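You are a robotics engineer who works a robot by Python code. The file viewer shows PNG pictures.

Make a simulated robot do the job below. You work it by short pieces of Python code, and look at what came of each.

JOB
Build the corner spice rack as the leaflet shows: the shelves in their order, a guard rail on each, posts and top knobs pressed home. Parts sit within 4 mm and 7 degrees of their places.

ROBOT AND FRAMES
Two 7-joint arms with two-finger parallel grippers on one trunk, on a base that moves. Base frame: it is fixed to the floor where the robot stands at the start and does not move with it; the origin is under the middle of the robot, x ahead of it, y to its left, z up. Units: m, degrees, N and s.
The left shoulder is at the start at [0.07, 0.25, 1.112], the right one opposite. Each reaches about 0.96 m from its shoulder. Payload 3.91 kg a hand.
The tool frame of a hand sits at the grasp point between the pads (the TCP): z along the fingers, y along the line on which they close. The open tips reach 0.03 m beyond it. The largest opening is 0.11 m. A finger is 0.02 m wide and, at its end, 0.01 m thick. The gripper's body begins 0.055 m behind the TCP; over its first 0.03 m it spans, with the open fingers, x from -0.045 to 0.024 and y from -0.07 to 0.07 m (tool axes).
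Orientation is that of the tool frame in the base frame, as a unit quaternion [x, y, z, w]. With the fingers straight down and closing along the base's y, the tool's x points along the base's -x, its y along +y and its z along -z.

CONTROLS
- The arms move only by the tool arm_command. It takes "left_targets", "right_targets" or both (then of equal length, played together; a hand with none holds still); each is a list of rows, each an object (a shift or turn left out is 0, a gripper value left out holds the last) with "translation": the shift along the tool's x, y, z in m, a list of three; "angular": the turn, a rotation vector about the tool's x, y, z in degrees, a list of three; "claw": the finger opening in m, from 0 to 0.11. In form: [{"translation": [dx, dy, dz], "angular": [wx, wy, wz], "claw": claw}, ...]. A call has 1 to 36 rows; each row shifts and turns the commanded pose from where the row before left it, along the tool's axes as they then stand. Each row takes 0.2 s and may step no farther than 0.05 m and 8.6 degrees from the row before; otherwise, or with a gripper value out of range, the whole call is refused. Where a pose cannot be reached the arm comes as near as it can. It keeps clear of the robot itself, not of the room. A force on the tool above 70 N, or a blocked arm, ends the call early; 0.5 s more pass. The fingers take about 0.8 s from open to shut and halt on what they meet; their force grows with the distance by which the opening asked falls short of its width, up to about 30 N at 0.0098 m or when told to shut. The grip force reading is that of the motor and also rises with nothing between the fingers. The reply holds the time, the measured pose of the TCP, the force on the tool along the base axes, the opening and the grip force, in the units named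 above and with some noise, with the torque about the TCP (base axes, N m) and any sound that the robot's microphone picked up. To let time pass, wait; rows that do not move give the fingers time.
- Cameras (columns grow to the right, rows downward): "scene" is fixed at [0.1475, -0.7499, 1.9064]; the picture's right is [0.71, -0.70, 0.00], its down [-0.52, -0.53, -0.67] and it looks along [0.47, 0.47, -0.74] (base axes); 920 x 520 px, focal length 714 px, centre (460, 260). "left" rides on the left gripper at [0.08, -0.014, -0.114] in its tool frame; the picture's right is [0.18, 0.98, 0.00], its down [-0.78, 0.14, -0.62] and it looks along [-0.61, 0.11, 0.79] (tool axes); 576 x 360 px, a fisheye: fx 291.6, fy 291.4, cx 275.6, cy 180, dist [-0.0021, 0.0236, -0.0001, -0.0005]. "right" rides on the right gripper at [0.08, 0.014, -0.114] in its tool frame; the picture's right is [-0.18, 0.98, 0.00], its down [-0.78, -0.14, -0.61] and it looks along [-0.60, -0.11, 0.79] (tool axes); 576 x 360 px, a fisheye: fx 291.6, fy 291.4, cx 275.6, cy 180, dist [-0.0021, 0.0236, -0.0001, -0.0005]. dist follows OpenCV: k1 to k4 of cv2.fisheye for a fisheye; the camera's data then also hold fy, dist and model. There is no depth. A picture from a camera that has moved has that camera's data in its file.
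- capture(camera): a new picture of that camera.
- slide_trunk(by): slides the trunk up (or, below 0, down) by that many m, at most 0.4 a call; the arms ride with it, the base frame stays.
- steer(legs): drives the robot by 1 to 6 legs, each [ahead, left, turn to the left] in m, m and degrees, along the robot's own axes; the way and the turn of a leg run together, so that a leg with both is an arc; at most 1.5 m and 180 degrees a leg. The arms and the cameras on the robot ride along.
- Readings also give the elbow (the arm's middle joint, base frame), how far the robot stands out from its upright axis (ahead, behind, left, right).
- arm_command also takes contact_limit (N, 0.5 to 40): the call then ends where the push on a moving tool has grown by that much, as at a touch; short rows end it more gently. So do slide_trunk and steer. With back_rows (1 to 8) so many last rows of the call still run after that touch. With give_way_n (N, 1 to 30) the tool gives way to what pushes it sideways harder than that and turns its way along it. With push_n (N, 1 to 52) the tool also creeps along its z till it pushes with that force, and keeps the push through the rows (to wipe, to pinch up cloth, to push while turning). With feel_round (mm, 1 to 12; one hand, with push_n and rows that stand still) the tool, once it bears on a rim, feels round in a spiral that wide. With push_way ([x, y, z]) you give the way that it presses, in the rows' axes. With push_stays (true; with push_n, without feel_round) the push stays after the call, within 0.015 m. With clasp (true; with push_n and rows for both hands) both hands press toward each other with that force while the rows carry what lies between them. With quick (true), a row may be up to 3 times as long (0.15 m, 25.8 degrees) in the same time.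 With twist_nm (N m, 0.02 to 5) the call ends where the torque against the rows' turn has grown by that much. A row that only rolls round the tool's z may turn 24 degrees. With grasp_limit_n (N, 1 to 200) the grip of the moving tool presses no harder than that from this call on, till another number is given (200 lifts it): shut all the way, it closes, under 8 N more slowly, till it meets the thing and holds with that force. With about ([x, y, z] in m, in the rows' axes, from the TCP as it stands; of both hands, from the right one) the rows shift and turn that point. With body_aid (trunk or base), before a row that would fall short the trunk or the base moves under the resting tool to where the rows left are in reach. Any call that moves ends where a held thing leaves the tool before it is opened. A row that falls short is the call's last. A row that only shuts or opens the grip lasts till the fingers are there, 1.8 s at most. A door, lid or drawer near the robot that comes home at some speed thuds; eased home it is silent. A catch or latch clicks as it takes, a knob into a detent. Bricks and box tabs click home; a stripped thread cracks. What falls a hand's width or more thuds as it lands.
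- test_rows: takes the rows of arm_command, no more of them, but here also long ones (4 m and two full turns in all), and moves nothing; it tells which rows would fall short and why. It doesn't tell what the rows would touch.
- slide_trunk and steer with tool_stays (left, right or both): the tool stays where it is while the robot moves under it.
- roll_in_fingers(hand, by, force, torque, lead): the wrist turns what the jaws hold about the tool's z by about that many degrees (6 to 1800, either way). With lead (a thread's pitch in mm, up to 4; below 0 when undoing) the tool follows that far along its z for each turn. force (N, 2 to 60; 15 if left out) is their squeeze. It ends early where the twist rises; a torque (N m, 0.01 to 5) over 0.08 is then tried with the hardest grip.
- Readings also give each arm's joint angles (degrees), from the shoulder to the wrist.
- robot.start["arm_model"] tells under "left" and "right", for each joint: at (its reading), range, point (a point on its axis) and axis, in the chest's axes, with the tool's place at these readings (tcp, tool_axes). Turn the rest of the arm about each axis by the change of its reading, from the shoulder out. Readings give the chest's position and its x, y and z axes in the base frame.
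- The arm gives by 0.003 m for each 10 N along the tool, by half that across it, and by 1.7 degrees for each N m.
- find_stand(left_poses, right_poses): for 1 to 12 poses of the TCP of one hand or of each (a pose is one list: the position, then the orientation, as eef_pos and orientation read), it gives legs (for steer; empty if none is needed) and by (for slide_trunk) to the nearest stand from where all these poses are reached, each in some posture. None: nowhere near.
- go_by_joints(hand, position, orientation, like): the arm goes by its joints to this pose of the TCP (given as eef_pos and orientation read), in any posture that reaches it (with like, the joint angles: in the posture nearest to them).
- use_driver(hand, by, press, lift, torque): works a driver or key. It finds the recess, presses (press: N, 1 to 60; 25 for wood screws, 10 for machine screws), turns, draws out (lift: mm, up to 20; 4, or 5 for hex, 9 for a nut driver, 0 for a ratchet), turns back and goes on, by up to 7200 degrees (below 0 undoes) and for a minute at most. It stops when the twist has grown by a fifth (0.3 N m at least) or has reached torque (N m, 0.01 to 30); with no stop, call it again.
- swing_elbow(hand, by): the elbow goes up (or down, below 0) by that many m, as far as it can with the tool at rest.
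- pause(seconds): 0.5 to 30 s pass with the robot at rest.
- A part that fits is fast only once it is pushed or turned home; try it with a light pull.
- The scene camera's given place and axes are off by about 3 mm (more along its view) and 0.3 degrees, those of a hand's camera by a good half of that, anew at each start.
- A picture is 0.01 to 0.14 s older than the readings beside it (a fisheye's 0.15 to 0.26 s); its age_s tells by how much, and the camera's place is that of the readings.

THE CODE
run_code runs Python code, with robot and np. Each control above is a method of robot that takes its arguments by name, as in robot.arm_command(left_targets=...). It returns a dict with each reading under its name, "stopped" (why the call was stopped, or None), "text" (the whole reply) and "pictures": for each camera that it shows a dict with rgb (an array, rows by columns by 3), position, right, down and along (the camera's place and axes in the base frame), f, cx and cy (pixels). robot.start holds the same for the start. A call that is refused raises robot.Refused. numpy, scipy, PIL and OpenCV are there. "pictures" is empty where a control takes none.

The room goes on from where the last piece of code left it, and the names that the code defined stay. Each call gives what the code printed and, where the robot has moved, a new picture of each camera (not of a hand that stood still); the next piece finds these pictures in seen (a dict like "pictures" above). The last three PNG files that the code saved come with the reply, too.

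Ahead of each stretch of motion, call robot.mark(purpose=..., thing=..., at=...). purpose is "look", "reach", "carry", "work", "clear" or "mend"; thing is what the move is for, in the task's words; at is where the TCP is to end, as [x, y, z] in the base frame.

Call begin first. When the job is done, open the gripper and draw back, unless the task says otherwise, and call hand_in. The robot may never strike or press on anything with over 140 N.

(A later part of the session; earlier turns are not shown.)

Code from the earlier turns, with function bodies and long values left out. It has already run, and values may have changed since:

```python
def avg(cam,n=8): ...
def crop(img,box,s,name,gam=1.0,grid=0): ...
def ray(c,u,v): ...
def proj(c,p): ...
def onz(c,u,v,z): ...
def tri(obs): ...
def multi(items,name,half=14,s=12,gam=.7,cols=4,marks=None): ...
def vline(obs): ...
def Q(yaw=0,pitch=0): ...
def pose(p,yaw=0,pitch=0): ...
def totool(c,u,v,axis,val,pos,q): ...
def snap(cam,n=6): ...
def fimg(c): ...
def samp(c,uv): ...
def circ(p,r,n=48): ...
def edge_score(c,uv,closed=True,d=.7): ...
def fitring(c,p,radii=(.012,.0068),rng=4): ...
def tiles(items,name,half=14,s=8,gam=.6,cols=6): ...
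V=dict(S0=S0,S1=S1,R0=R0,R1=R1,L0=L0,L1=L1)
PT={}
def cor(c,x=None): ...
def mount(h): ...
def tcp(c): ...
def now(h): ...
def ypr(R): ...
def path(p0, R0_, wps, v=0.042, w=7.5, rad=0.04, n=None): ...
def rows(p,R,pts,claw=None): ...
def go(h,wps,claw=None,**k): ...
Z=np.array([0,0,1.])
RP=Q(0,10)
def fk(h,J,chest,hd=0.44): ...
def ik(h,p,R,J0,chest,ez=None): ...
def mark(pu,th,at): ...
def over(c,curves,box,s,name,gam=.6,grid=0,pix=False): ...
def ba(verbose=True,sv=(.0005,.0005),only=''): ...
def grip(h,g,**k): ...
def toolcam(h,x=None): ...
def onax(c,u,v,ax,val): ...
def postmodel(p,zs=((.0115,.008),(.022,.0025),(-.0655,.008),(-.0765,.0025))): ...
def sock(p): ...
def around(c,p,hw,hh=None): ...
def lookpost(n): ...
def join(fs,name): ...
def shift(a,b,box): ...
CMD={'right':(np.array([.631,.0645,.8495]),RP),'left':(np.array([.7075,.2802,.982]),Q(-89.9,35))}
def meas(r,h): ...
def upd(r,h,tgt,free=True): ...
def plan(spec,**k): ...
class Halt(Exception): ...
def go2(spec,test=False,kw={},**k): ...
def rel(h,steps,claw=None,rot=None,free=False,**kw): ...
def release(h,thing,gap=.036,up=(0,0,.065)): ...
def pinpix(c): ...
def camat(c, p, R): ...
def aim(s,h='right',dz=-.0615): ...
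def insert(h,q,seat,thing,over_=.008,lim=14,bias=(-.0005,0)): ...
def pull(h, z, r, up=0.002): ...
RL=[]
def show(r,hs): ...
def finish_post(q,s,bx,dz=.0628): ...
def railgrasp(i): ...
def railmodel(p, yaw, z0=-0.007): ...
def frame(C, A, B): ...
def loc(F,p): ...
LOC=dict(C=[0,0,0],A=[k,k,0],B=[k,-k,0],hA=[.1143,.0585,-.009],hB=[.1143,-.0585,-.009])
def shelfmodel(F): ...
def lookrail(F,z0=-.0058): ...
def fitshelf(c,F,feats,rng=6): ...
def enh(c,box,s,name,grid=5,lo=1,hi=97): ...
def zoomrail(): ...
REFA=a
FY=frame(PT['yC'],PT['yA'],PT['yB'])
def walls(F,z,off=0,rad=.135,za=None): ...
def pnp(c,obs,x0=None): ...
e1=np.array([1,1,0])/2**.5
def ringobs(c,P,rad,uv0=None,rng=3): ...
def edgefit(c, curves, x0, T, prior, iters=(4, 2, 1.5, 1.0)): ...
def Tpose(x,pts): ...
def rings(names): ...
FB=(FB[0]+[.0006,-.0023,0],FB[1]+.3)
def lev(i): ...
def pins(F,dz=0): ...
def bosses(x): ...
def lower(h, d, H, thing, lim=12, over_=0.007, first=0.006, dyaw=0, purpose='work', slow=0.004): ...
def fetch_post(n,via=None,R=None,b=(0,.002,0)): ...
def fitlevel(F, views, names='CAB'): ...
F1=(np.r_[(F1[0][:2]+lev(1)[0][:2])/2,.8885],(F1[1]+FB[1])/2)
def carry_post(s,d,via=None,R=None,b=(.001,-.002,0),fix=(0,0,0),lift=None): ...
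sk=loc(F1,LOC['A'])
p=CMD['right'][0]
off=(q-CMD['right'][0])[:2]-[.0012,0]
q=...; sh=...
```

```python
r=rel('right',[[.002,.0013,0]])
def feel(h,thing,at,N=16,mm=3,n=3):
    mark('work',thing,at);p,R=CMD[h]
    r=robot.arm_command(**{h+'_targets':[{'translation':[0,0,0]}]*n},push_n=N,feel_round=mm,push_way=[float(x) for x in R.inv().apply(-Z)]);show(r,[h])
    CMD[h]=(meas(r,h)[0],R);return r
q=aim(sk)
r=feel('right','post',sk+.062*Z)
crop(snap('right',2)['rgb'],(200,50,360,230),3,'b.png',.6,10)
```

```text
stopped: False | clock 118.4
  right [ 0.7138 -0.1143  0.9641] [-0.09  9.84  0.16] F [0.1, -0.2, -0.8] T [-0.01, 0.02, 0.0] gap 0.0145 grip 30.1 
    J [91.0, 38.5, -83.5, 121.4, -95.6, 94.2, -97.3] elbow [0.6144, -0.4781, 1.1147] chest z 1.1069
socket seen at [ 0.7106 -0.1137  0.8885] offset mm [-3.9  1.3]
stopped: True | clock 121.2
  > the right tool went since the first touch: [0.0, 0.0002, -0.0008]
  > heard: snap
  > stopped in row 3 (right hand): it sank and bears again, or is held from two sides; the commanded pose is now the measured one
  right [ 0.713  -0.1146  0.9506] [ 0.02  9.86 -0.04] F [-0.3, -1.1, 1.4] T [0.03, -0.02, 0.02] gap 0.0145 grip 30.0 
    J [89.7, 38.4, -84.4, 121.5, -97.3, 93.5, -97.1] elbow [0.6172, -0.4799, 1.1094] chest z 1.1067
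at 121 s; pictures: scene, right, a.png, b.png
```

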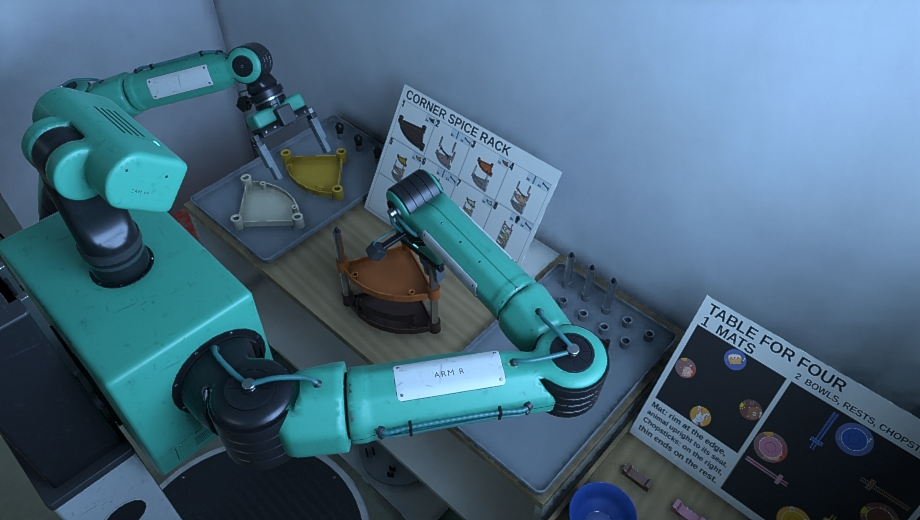

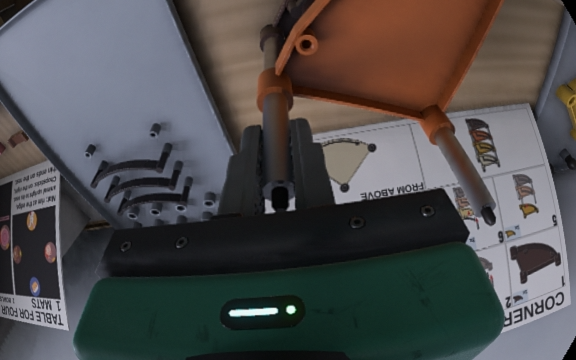

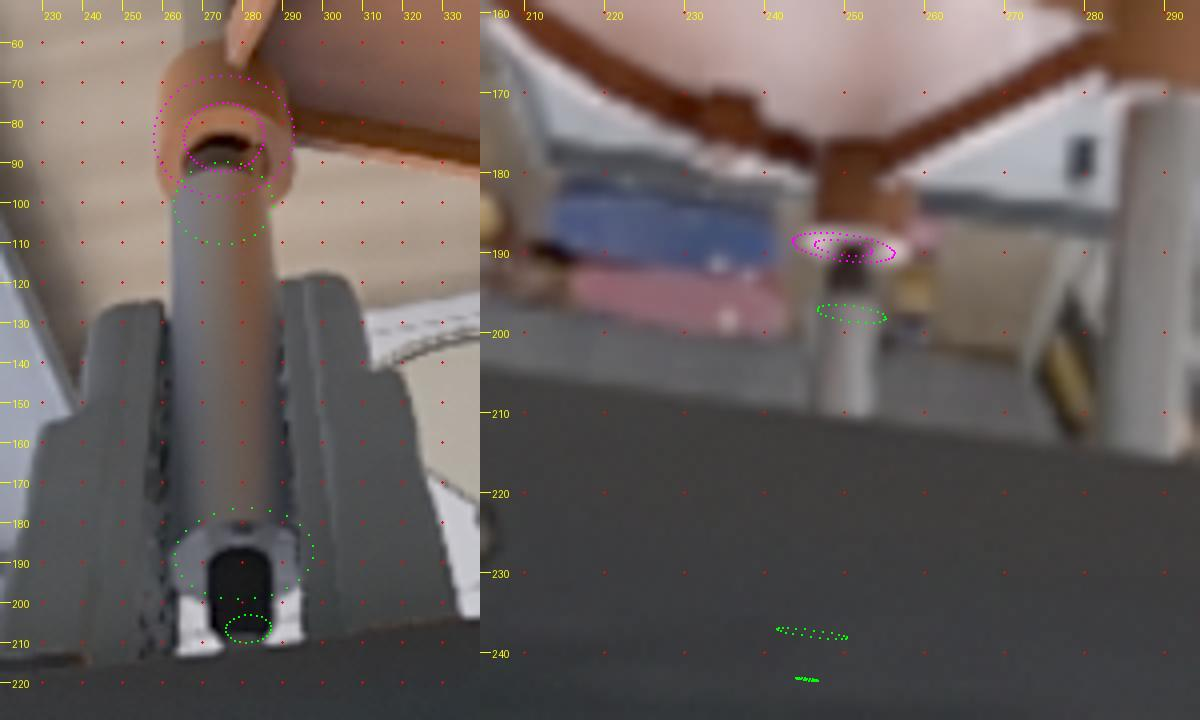

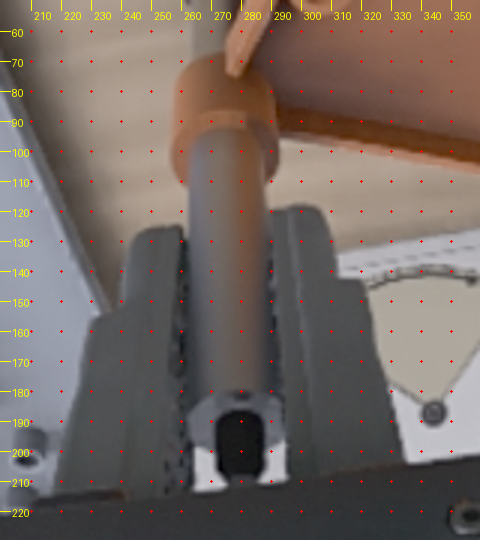

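```python
def check(h,r,box=(250,60,300,90)):
    r2,a,b=pull(h,0,r);sh=shift(a,b,box);print('socket moved in hand picture',sh)
    if np.abs(sh[0]).max()>.7: raise Halt('pull')
check('right',r)
release('right','post',up=(.005,0,.065))
def reach_rail(i,via):
    g,RR=railgrasp(i);mark('reach','guard rail',g);gb=g+[0,.002,0]
    r=go('right',via+[(gb+.065*Z,RR),(gb+.024*Z,RR,.6)],.022)
    a=snap('right',3);p,R=CMD['right'];c=camat(a,p,R)
    uv,U=fitring(c,PT['r%d'%i],radii=(.005,),rng=9);leg=onz(c,*uv,.8085)
    t=leg-RR.apply([.0587,.0136,0]);t[2]=.8143;print('grasp',t,'vs',g,'from',p)
    over(a,[np.vstack(U),proj(c,railmodel(t,-86.6,-.0058))],(220,0,400,230),4,'a.png',.6,10,pix=True);return t,RR
t,RR=reach_rail(1,[([.79,-.26,.99],Q(-50,4))])
```

```text
stopped: False | clock 122.0
  right [ 0.7144 -0.1143  0.9511] [-0.03  9.9  -0.31] F [0.0, 1.3, -2.1] T [-0.09, -0.05, 0.03] gap 0.0145 grip 30.4 
    J [89.9, 38.4, -84.4, 121.4, -97.1, 93.8, -97.2] elbow [0.6165, -0.4776, 1.1093] chest z 1.1069
socket moved in hand picture (array([-0.16, -0.21]), 0.998)
stopped: False | clock 123.8
  right [ 0.7177 -0.1155  1.0177] [-0.13 10.12 -0.01] F [-0.8, 0.3, -0.5] T [-0.02, 0.0, 0.0] gap 0.0359 grip 0.1 
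    J [95.2, 37.8, -79.7, 119.3, -90.0, 98.3, -98.3] elbow [0.621, -0.4746, 1.1434] chest z 1.1069
stopped: False | clock 127.2
  right [ 0.8173 -0.3358  0.8372] [-86.41   0.33  -0.39] F [0.4, 0.0, -0.2] T [-0.01, 0.01, 0.05] gap 0.0216 grip 0.1 
    J [79.6, 55.9, -87.4, 97.3, -96.6, 85.1, -51.6] elbow [0.5307, -0.567, 1.066] chest z 1.108
    err mm [ 0.2 -0.7 -1.9]
grasp [ 0.8166 -0.3354  0.8143] vs [ 0.8171 -0.3371  0.8151] from [ 0.8172 -0.3355  0.8382]
at 127 s; pictures: scene, right, a.png
```

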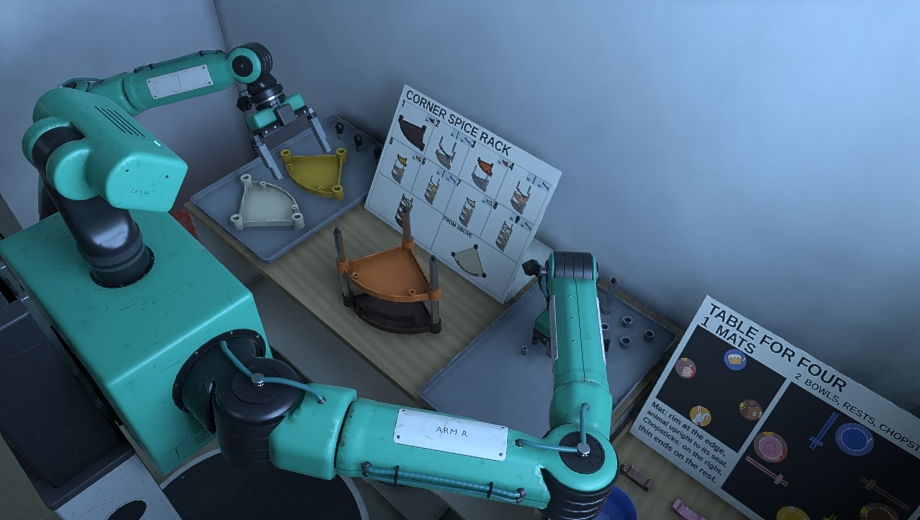

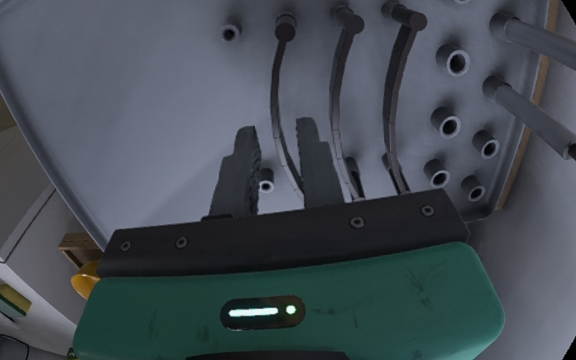

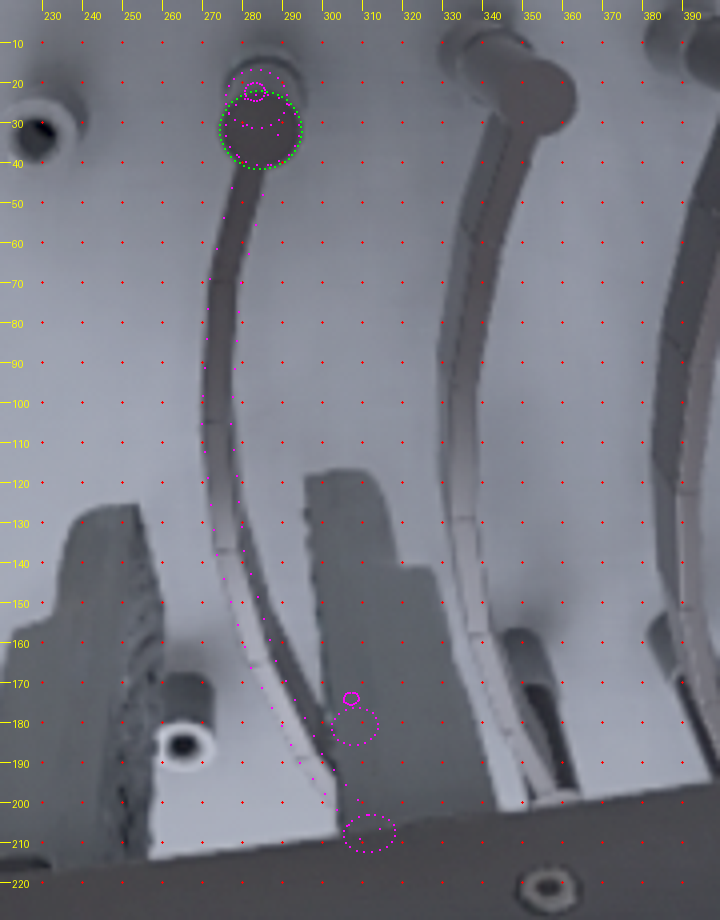

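```python
def fitscene(F,names=('hA','hB','A','B','C')):
    s=snap('scene',6);c=cor(s)
    cur=[circ(LOC[n],.0065,32) if len(n)>1 else circ(LOC[n],.012,64) for n in names]
    x=edgefit(c,cur,np.r_[F[0],F[1],0,0],Tpose,np.array([.003,.003,.0001,1,.01,.01]),iters=(1.5,1,1))
    over(s,[Tpose(x,np.vstack(cur))],around(s,loc(F,[.06,0,0]),65,45),8,'c.png',.6,10);print('scene fit',x[:4],'was',F);return (x[:3],x[3]),s
G,s_pre=fitscene(F1,('hA','hB'));l_pre=snap('left',6)
def carry_rail(t,RR,F,via,b=(.001,-.003,0)):
    go('right',[(t,RR,.35)]);r=rel('right',[0*Z],0.0)
    if not .003<r['right_finger_gap']<.005: raise Halt('gap')
    p,R=CMD['right'];RT=Q(F[1]+90);seat=loc(F,[.128,0,-.009+.0366]);tg=seat+.022*Z+b
    mark('carry','guard rail',seat)
    go('right',[(p+.022*Z,R,.4),(p+[-.005,.005,.07],R)]+via+[(tg+[.003,-.005,.11],RT),(tg+.04*Z,RT),(tg,RT,.6)])
    return seat
assert np.linalg.norm(G[0]-F1[0])<.004
F1=((G[0]+F1[0])/2,(G[1]+F1[1])/2)
seat=carry_rail(t,RR,F1,[([.77,-.25,1.045],Q(-80))])
def zoomrail(F):
    a=snap('right',8);b=snap('left',8);s=snap('scene',8);h=loc(F,LOC['hA'])+.01*Z
    enh(a,(255,0,315,60),9,'/tmp/1.jpg');enh(REFA,(255,0,315,60),9,'/tmp/2.jpg');join(['/tmp/1.jpg','/tmp/2.jpg'],'a.png')
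    fs=[]
    for i,v in enumerate((b,l_pre,s,s_pre)):
        fs.append('/tmp/%d.jpg'%i);enh(v,around(v,h,10,15),20,fs[-1],hi=95)
    join(fs,'b.png');return a,b,s
a,b,s=zoomrail(F1)
```

```text
edge rms px 0.21
scene fit [   0.7573    0.0159    0.8885 -154.3239] was (array([0.7595, 0.0145, 0.8885]), np.float64(-155.7591947287982))
stopped: False | clock 128.4
  right [ 0.8163 -0.3366  0.8139] [-86.79  -0.06  -0.06] F [1.0, -0.1, -0.7] T [-0.01, 0.0, -0.01] gap 0.0216 grip 0.1 
    J [77.5, 55.8, -87.8, 96.8, -98.0, 82.5, -51.3] elbow [0.5253, -0.568, 1.0525] chest z 1.108
    err mm [-0.3 -1.1 -0.4]
stopped: False | clock 129.2
  right [ 0.8166 -0.3365  0.8142] [-86.95  -0.05   0.09] F [2.1, -0.6, 1.9] T [0.0, -0.09, -0.02] gap 0.0042 grip 29.7 
    J [77.5, 55.8, -87.8, 96.9, -98.1, 82.5, -51.2] elbow [0.5253, -0.568, 1.0525] chest z 1.108
stopped: False | clock 133.5
  right [ 0.6429 -0.0402  0.9399] [-65.21   0.    -0.35] F [-0.5, 0.9, -0.7] T [-0.05, 0.02, 0.02] gap 0.0042 grip 30.0 
    J [89.6, 27.2, -85.6, 122.2, -87.9, 93.8, -19.3] elbow [0.656, -0.4111, 1.1091] chest z 1.1072
    err mm [-0.5  1.6  1.8]
at 133 s; pictures: scene, right, c.png, a.png, b.png
```

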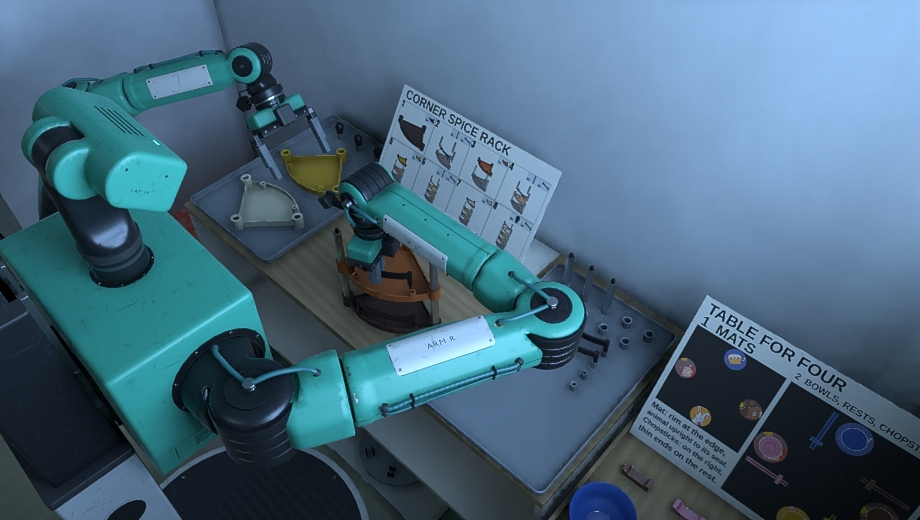

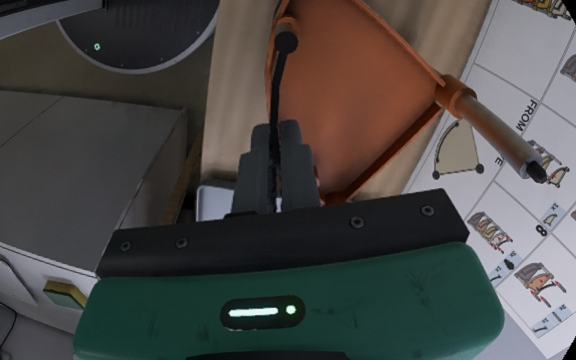

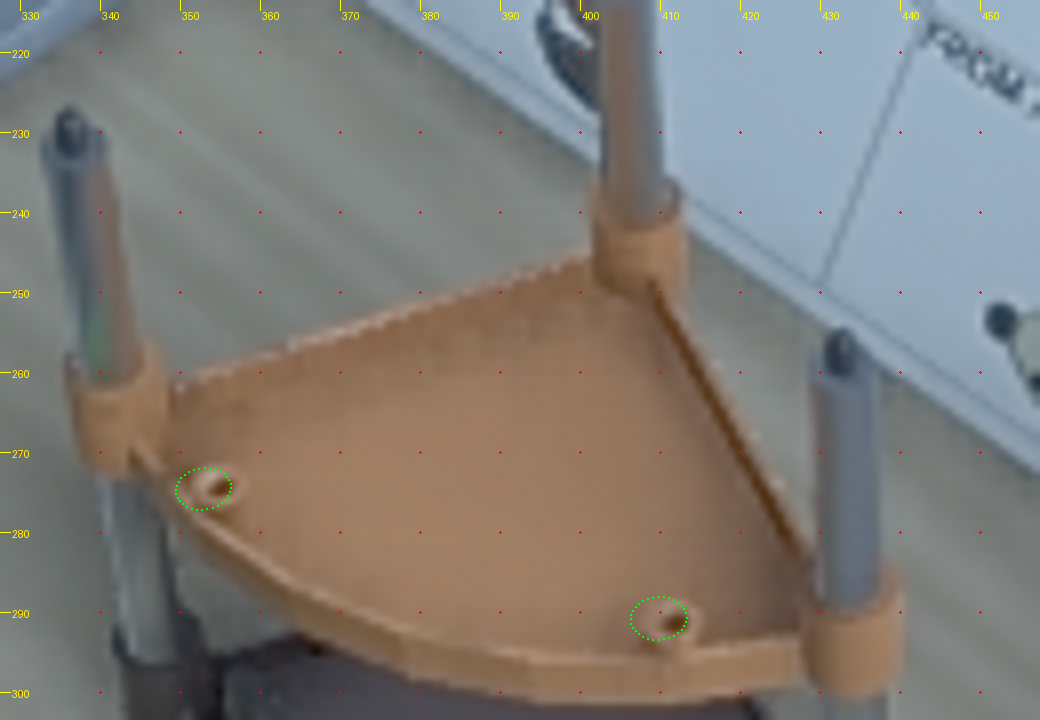

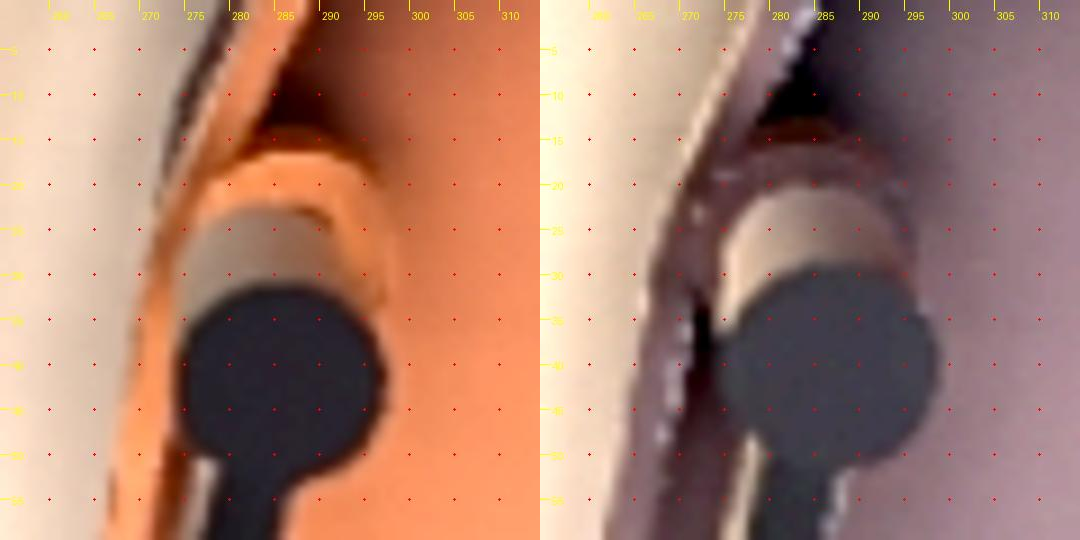

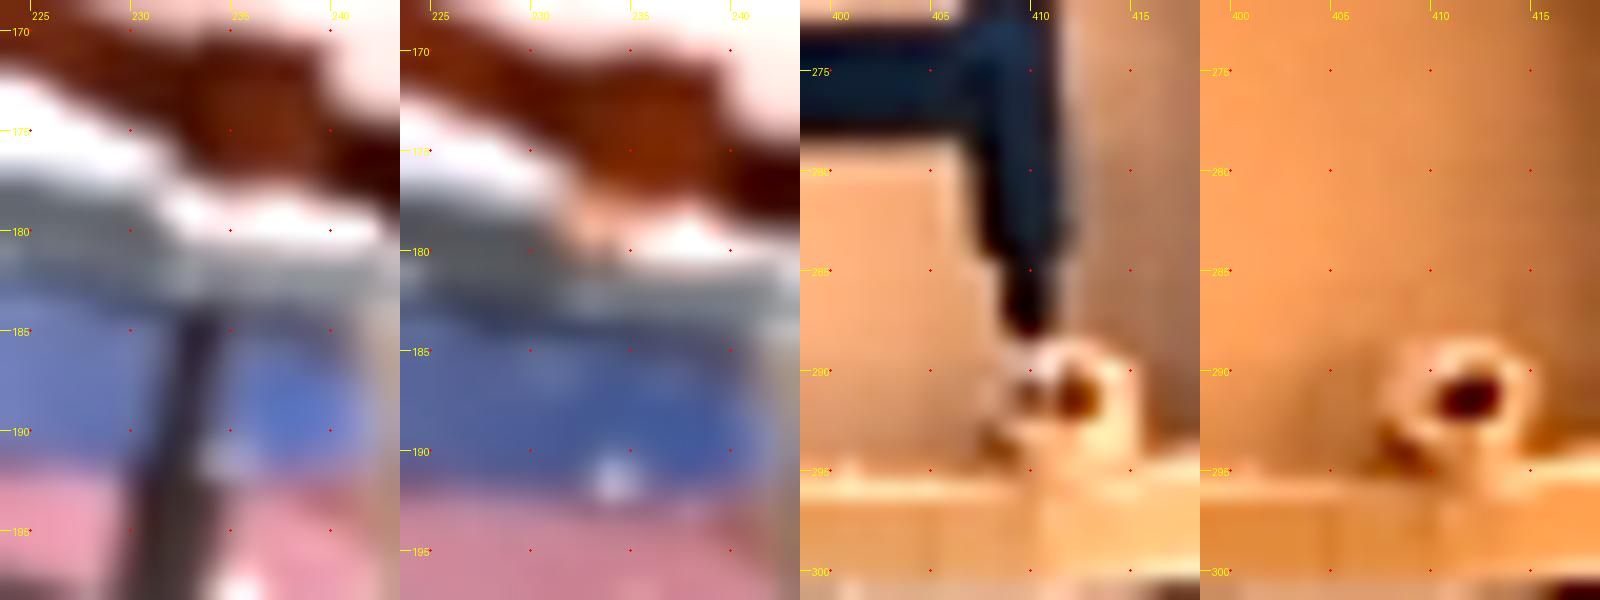

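```python
p,R=CMD['right'];d=R.apply([-.0013,.0019,0]);mark('carry','guard rail',seat)
r=rel('right',[d*.6-.003*Z,d*.4-.0035*Z],rot=[[0,0,-.3]])
a,b,s=zoomrail(F1)
```

```text
stopped: False | clock 134.1
  right [ 0.6459 -0.0406  0.9321] [-65.17  -0.1   -0.34] F [0.2, 0.1, -0.3] T [0.0, 0.01, -0.04] gap 0.0042 grip 30.4 
    J [88.9, 27.2, -86.2, 121.7, -88.9, 93.3, -19.9] elbow [0.6553, -0.4104, 1.1043] chest z 1.1072
at 134 s; pictures: scene, right, a.png, b.png
```

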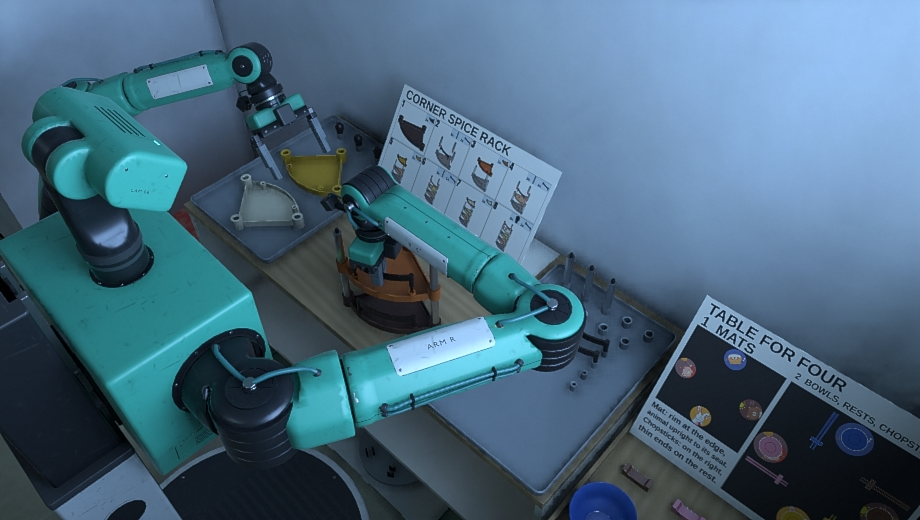

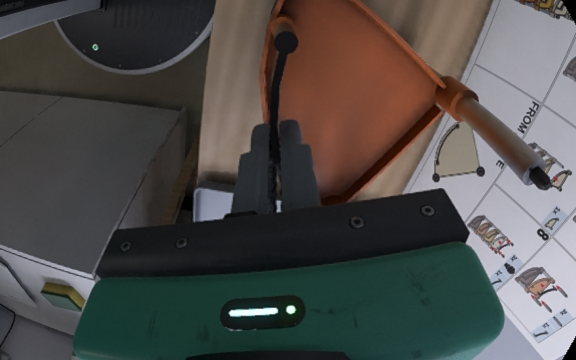

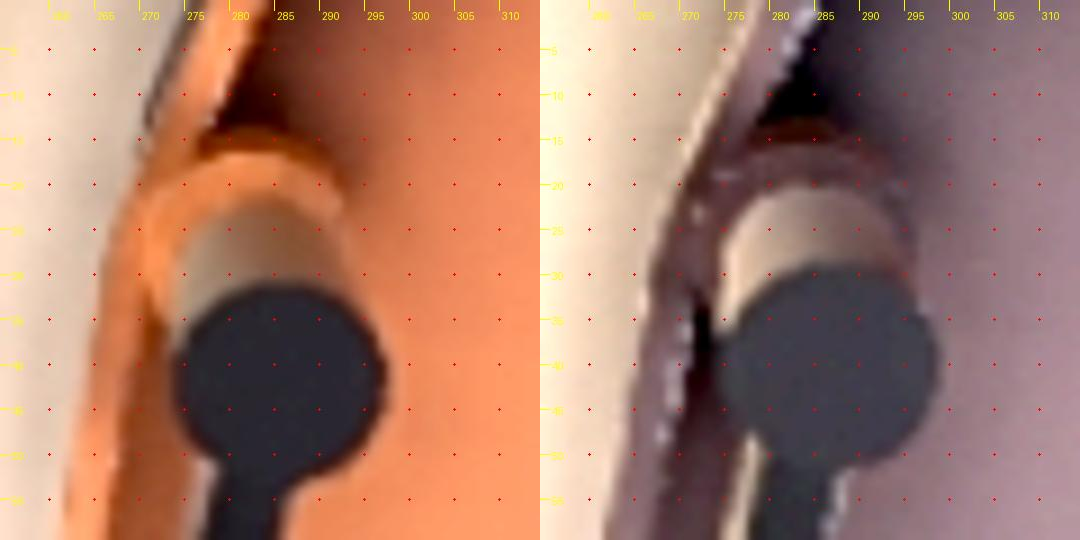

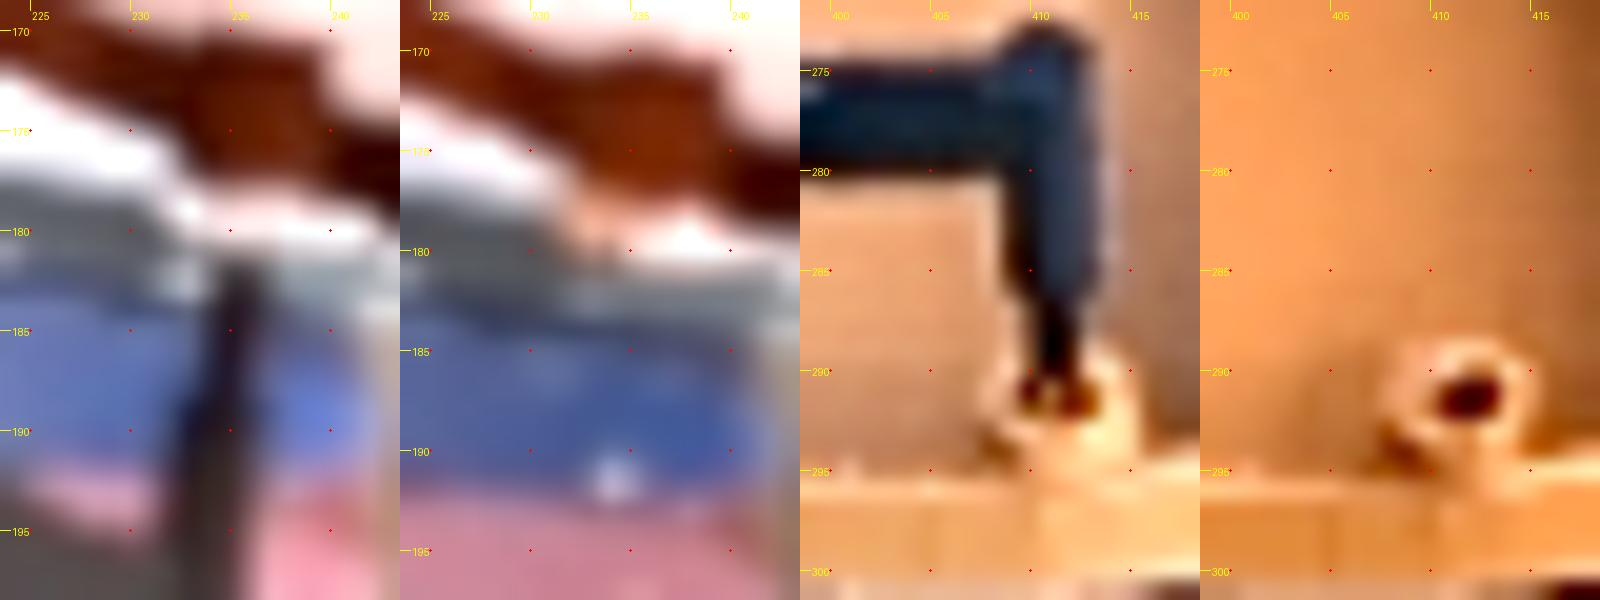

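```python
r=feel('right','guard rail',seat,N=12,mm=2);print('above seat mm',(meas(r,'right')[0][2]-seat[2])*1e3)
a,b,s=zoomrail(F1)
```

```text
stopped: False | clock 152.5
  > the right tool went since the first touch: [0.0001, 0.0, -0.0007]
  right [ 0.6446 -0.0403  0.9155] [-64.67   0.16   0.02] F [-1.3, -3.3, 7.3] T [-0.09, -0.12, -0.3] gap 0.0043 grip 29.7 
    J [86.9, 27.3, -86.8, 122.2, -91.7, 93.0, -20.1] elbow [0.6541, -0.4121, 1.0881] chest z 1.1072
above seat mm -0.5946691146845318
at 153 s; pictures: scene, right, a.png, b.png
```

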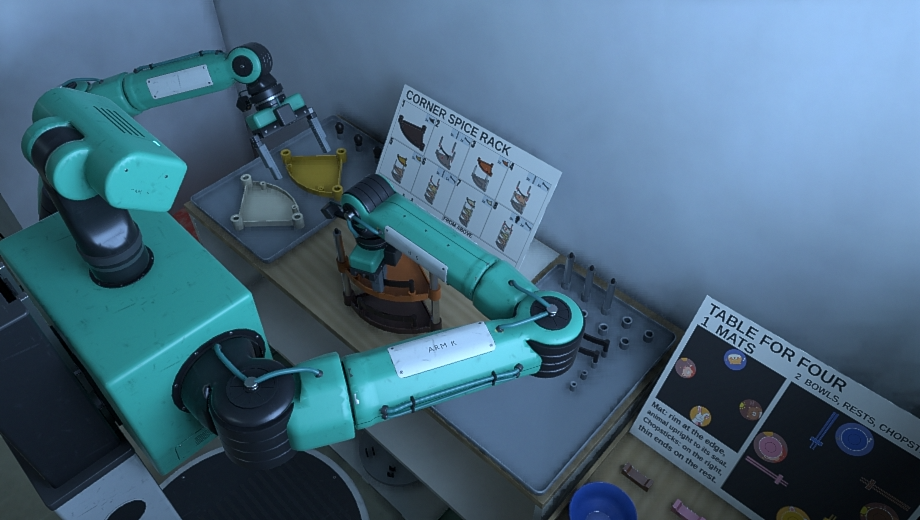

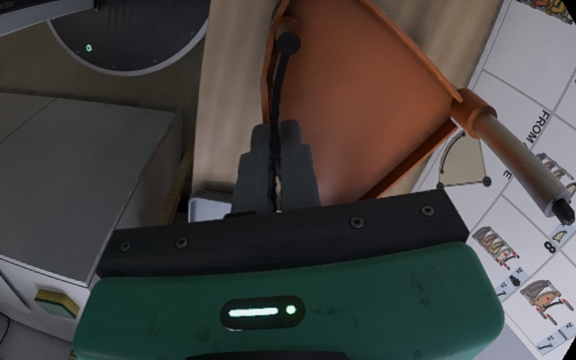

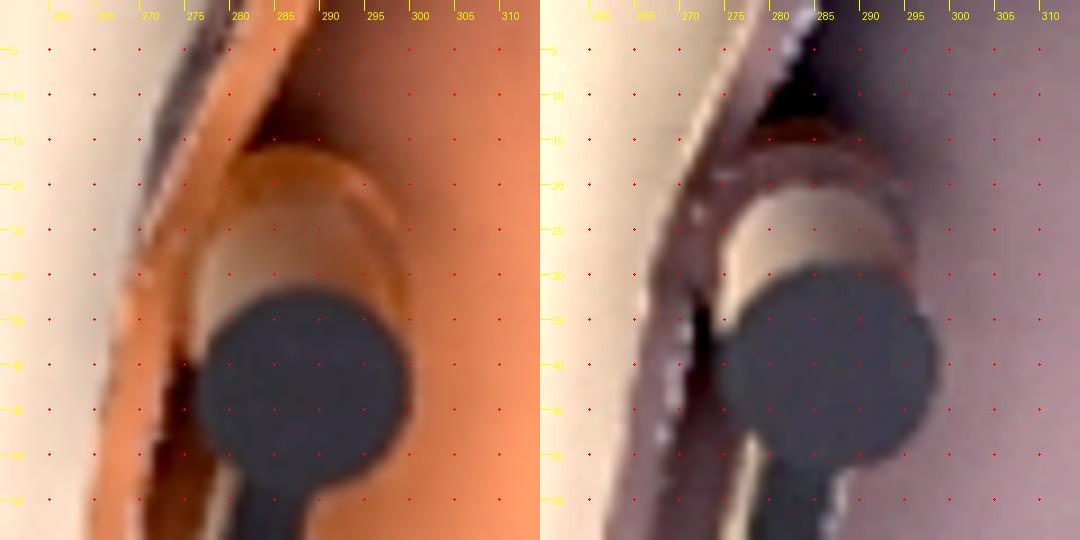

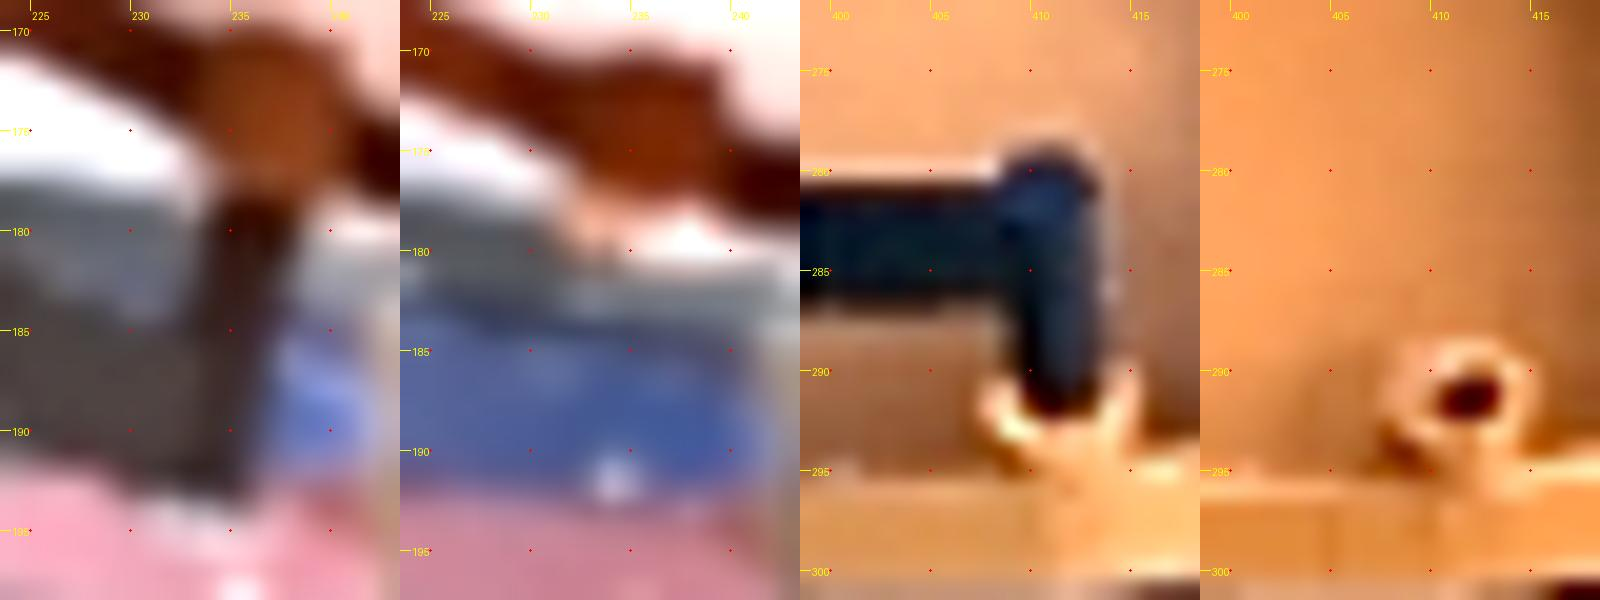

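```python
r=release('right','guard rail',gap=.024,up=(0,0,.105))
CMD['right']=meas(r,'right');CMD['left']=meas(r,'left')
print('B in left cam',proj(toolcam('left'),[[.06,-.135,.008],[.06,0,.008]]))
g=loc(FY,.06*e1+.011*Z);RS=Q(FY[1]+45);print(g,ypr(RS))
gp=np.array([*PT['p2'][:2],.84])+[-.03,.002,.09]
mark('reach','yellow shelf',g)
spec={'left':([(g+[-.01,-.003,.09],Q(FY[1]+47,3)),(g+.022*Z,RS,.7)],.024),'right':([([.80,-.24,1.02],Q(-25,6)),(gp,RP)],.036)}
r=go2(spec)
a=snap('left',4);p,R=CMD['left'];c=camat(a,p,R)
def shelf_in(c,F,names=('C','B')):
    G,it=fitshelf(c,F,[(n,(.012,.007)) for n in names],rng=9)
    return edgefit(c,rings(names),np.r_[G[0],G[1],0,0],Tpose,np.array([.005,.005,.004,2,.15,.15]))
x=shelf_in(c,FY);print(x,FY)
over(a,[proj(c,Tpose(x,np.vstack(rings(['C','B','hB'])))),proj(c,Tpose(x,walls((0*Z,0),-.013)))],(0,0,576,260),2.5,'a.png',.6,20,pix=True)
```

```text
stopped: False | clock 154.4
  right [ 0.6435 -0.0425  1.0193] [-65.21   0.16  -0.12] F [-0.4, -0.2, -0.2] T [-0.02, -0.01, 0.02] gap 0.0239 grip 0.0 
    J [95.2, 26.6, -78.3, 120.3, -78.9, 99.7, -19.3] elbow [0.6534, -0.4046, 1.1469] chest z 1.1072
B in left cam [[ 26.3368  28.2791]
 [301.095   44.2208]]
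[0.8627 0.376  0.7989] [-132.2   -0.     0. ]
stopped: False | clock 157.9
  left [0.8616 0.3754 0.821 ] [-131.87    0.18   -0.1 ] F [0.0, -0.4, -0.6] T [-0.02, 0.0, 0.01] gap 0.0243 grip 0.0 
    J [65.6, 50.4, -67.1, 85.5, 74.5, -92.3, -100.7] elbow [0.5339, 0.5492, 1.0041] chest z 1.1081
  right [ 0.9642 -0.3218  0.9227] [ 0.06 10.08  0.15] F [0.1, 0.1, 1.4] T [-0.02, -0.03, -0.03] gap 0.036 grip 0.3 
    J [88.0, 42.0, -85.7, 73.2, -97.5, 83.6, -148.3] elbow [0.6003, -0.5005, 1.0996] chest z 1.1081
    err mm [-1.1 -0.6  0.1]
    err mm [ 3.8  3.9 -7.3]
fit (array([0.9052, 0.4203, 0.7879]), np.float64(-177.32078697756475)) res mm [-0.8  0.8  0.8 -0.8]
edge rms px 0.18
[   0.9062    0.4208    0.7916 -177.2851    0.5732    0.0205] (array([0.903 , 0.4205, 0.7879]), np.float64(-177.19512575493582))
at 158 s; pictures: scene, right, left, a.png
```

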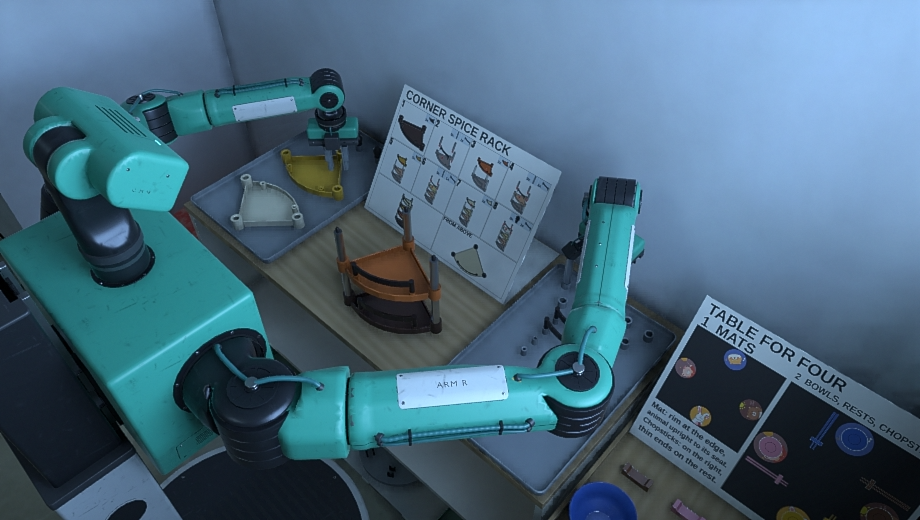

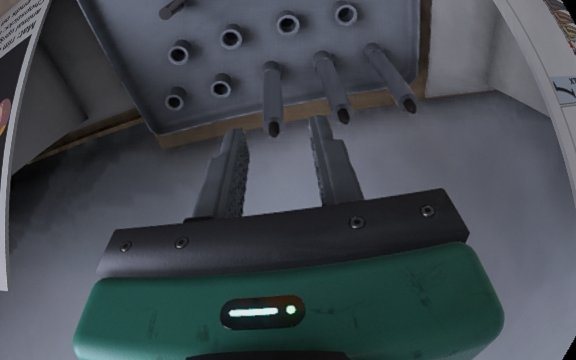

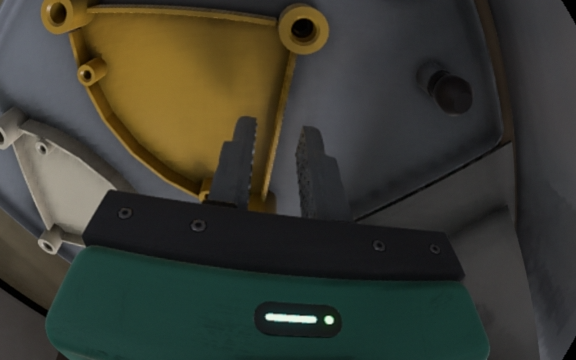

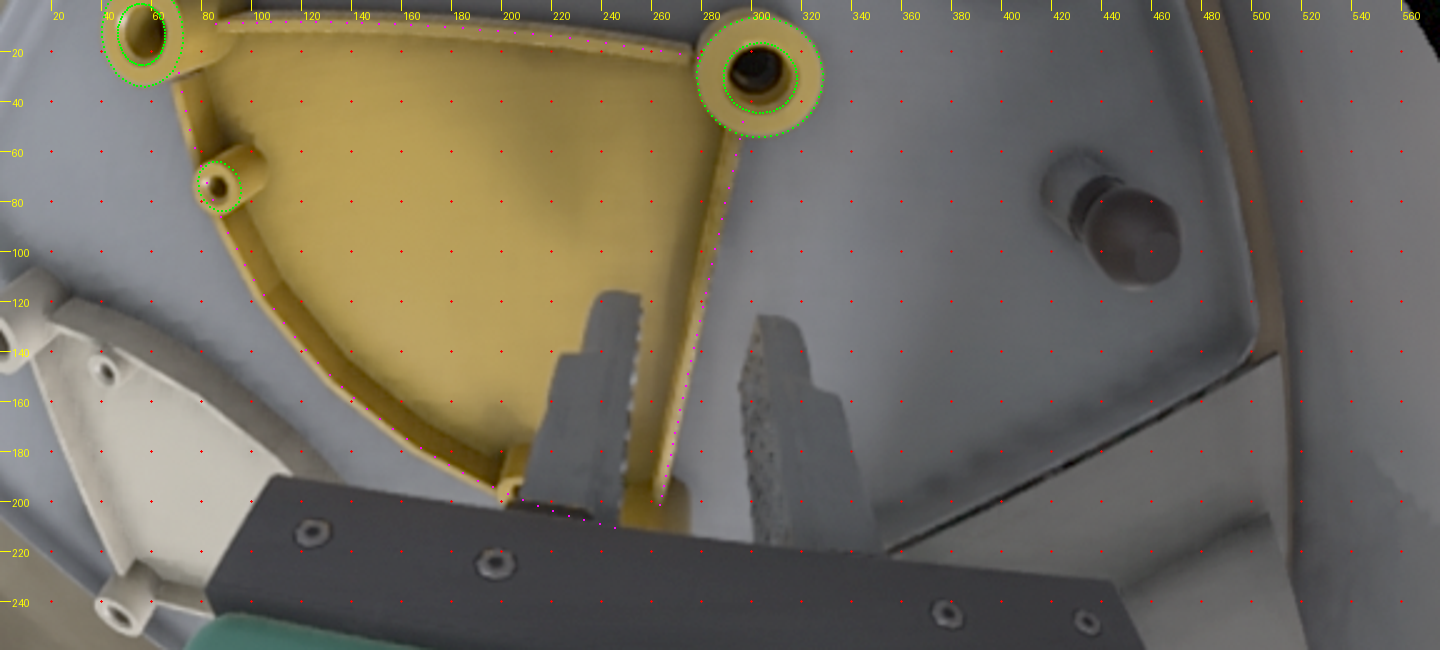

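```python
V['L8']=a
G=(np.r_[x[:2],.7879],x[3]);g=loc(G,.059*e1+.0115*Z)+R.apply([0,-.0005,0]);print(g,p)
r=go('left',[(g+.008*Z,RS,.4),(g,RS,.25)])
r=rel('left',[0*Z],0.0)
a=snap('left',4);p,R=meas(r,'left');c=camat(a,p,R);GA=a
x=shelf_in(c,G);print(x,'C in tool',R.inv().apply(x[:3]-p))
over(a,[proj(c,Tpose(x,np.vstack(rings(['C','B','hB'])))),proj(c,Tpose(x,walls((0*Z,0),-.013)))],(0,0,576,260),2.5,'a.png',.6,20,pix=True)
s_pre=snap('scene',8)
over(s_pre,[pins(F1),shelfmodel(F1),shelfmodel(FB)],(320,195,460,345),8,'b.png',.6,10)
```

```text
[0.8661 0.3775 0.7994] [0.8622 0.3757 0.821 ]
stopped: False | clock 159.1
  left [0.8673 0.3758 0.7977] [-132.45   -0.25   -0.12] F [0.3, 0.2, -0.1] T [-0.01, 0.02, 0.02] gap 0.0243 grip 0.1 
    J [65.4, 49.7, -69.3, 83.4, 73.9, -89.5, -102.0] elbow [0.5363, 0.548, 0.9997] chest z 1.1068
    err mm [ 1.2 -1.7 -1.7]
stopped: False | clock 159.7
  left [0.8671 0.3762 0.7977] [-132.42   -0.24   -0.22] F [-0.4, 0.9, 0.1] T [0.14, -0.07, 0.05] gap 0.0024 grip 30.1 
    J [65.3, 49.7, -69.3, 83.5, 73.8, -89.5, -101.9] elbow [0.5324, 0.5447, 0.9993] chest z 1.1068
fit (array([0.9058, 0.4177, 0.7879]), np.float64(-177.29637095651358)) res mm [-0.6  0.5  0.6 -0.5]
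edge rms px 0.12
[   0.9068    0.4182    0.7898 -177.2288    0.0207    0.121 ] C in tool [0.0577 0.001  0.0081]
at 160 s; pictures: scene, left, a.png, b.png
```

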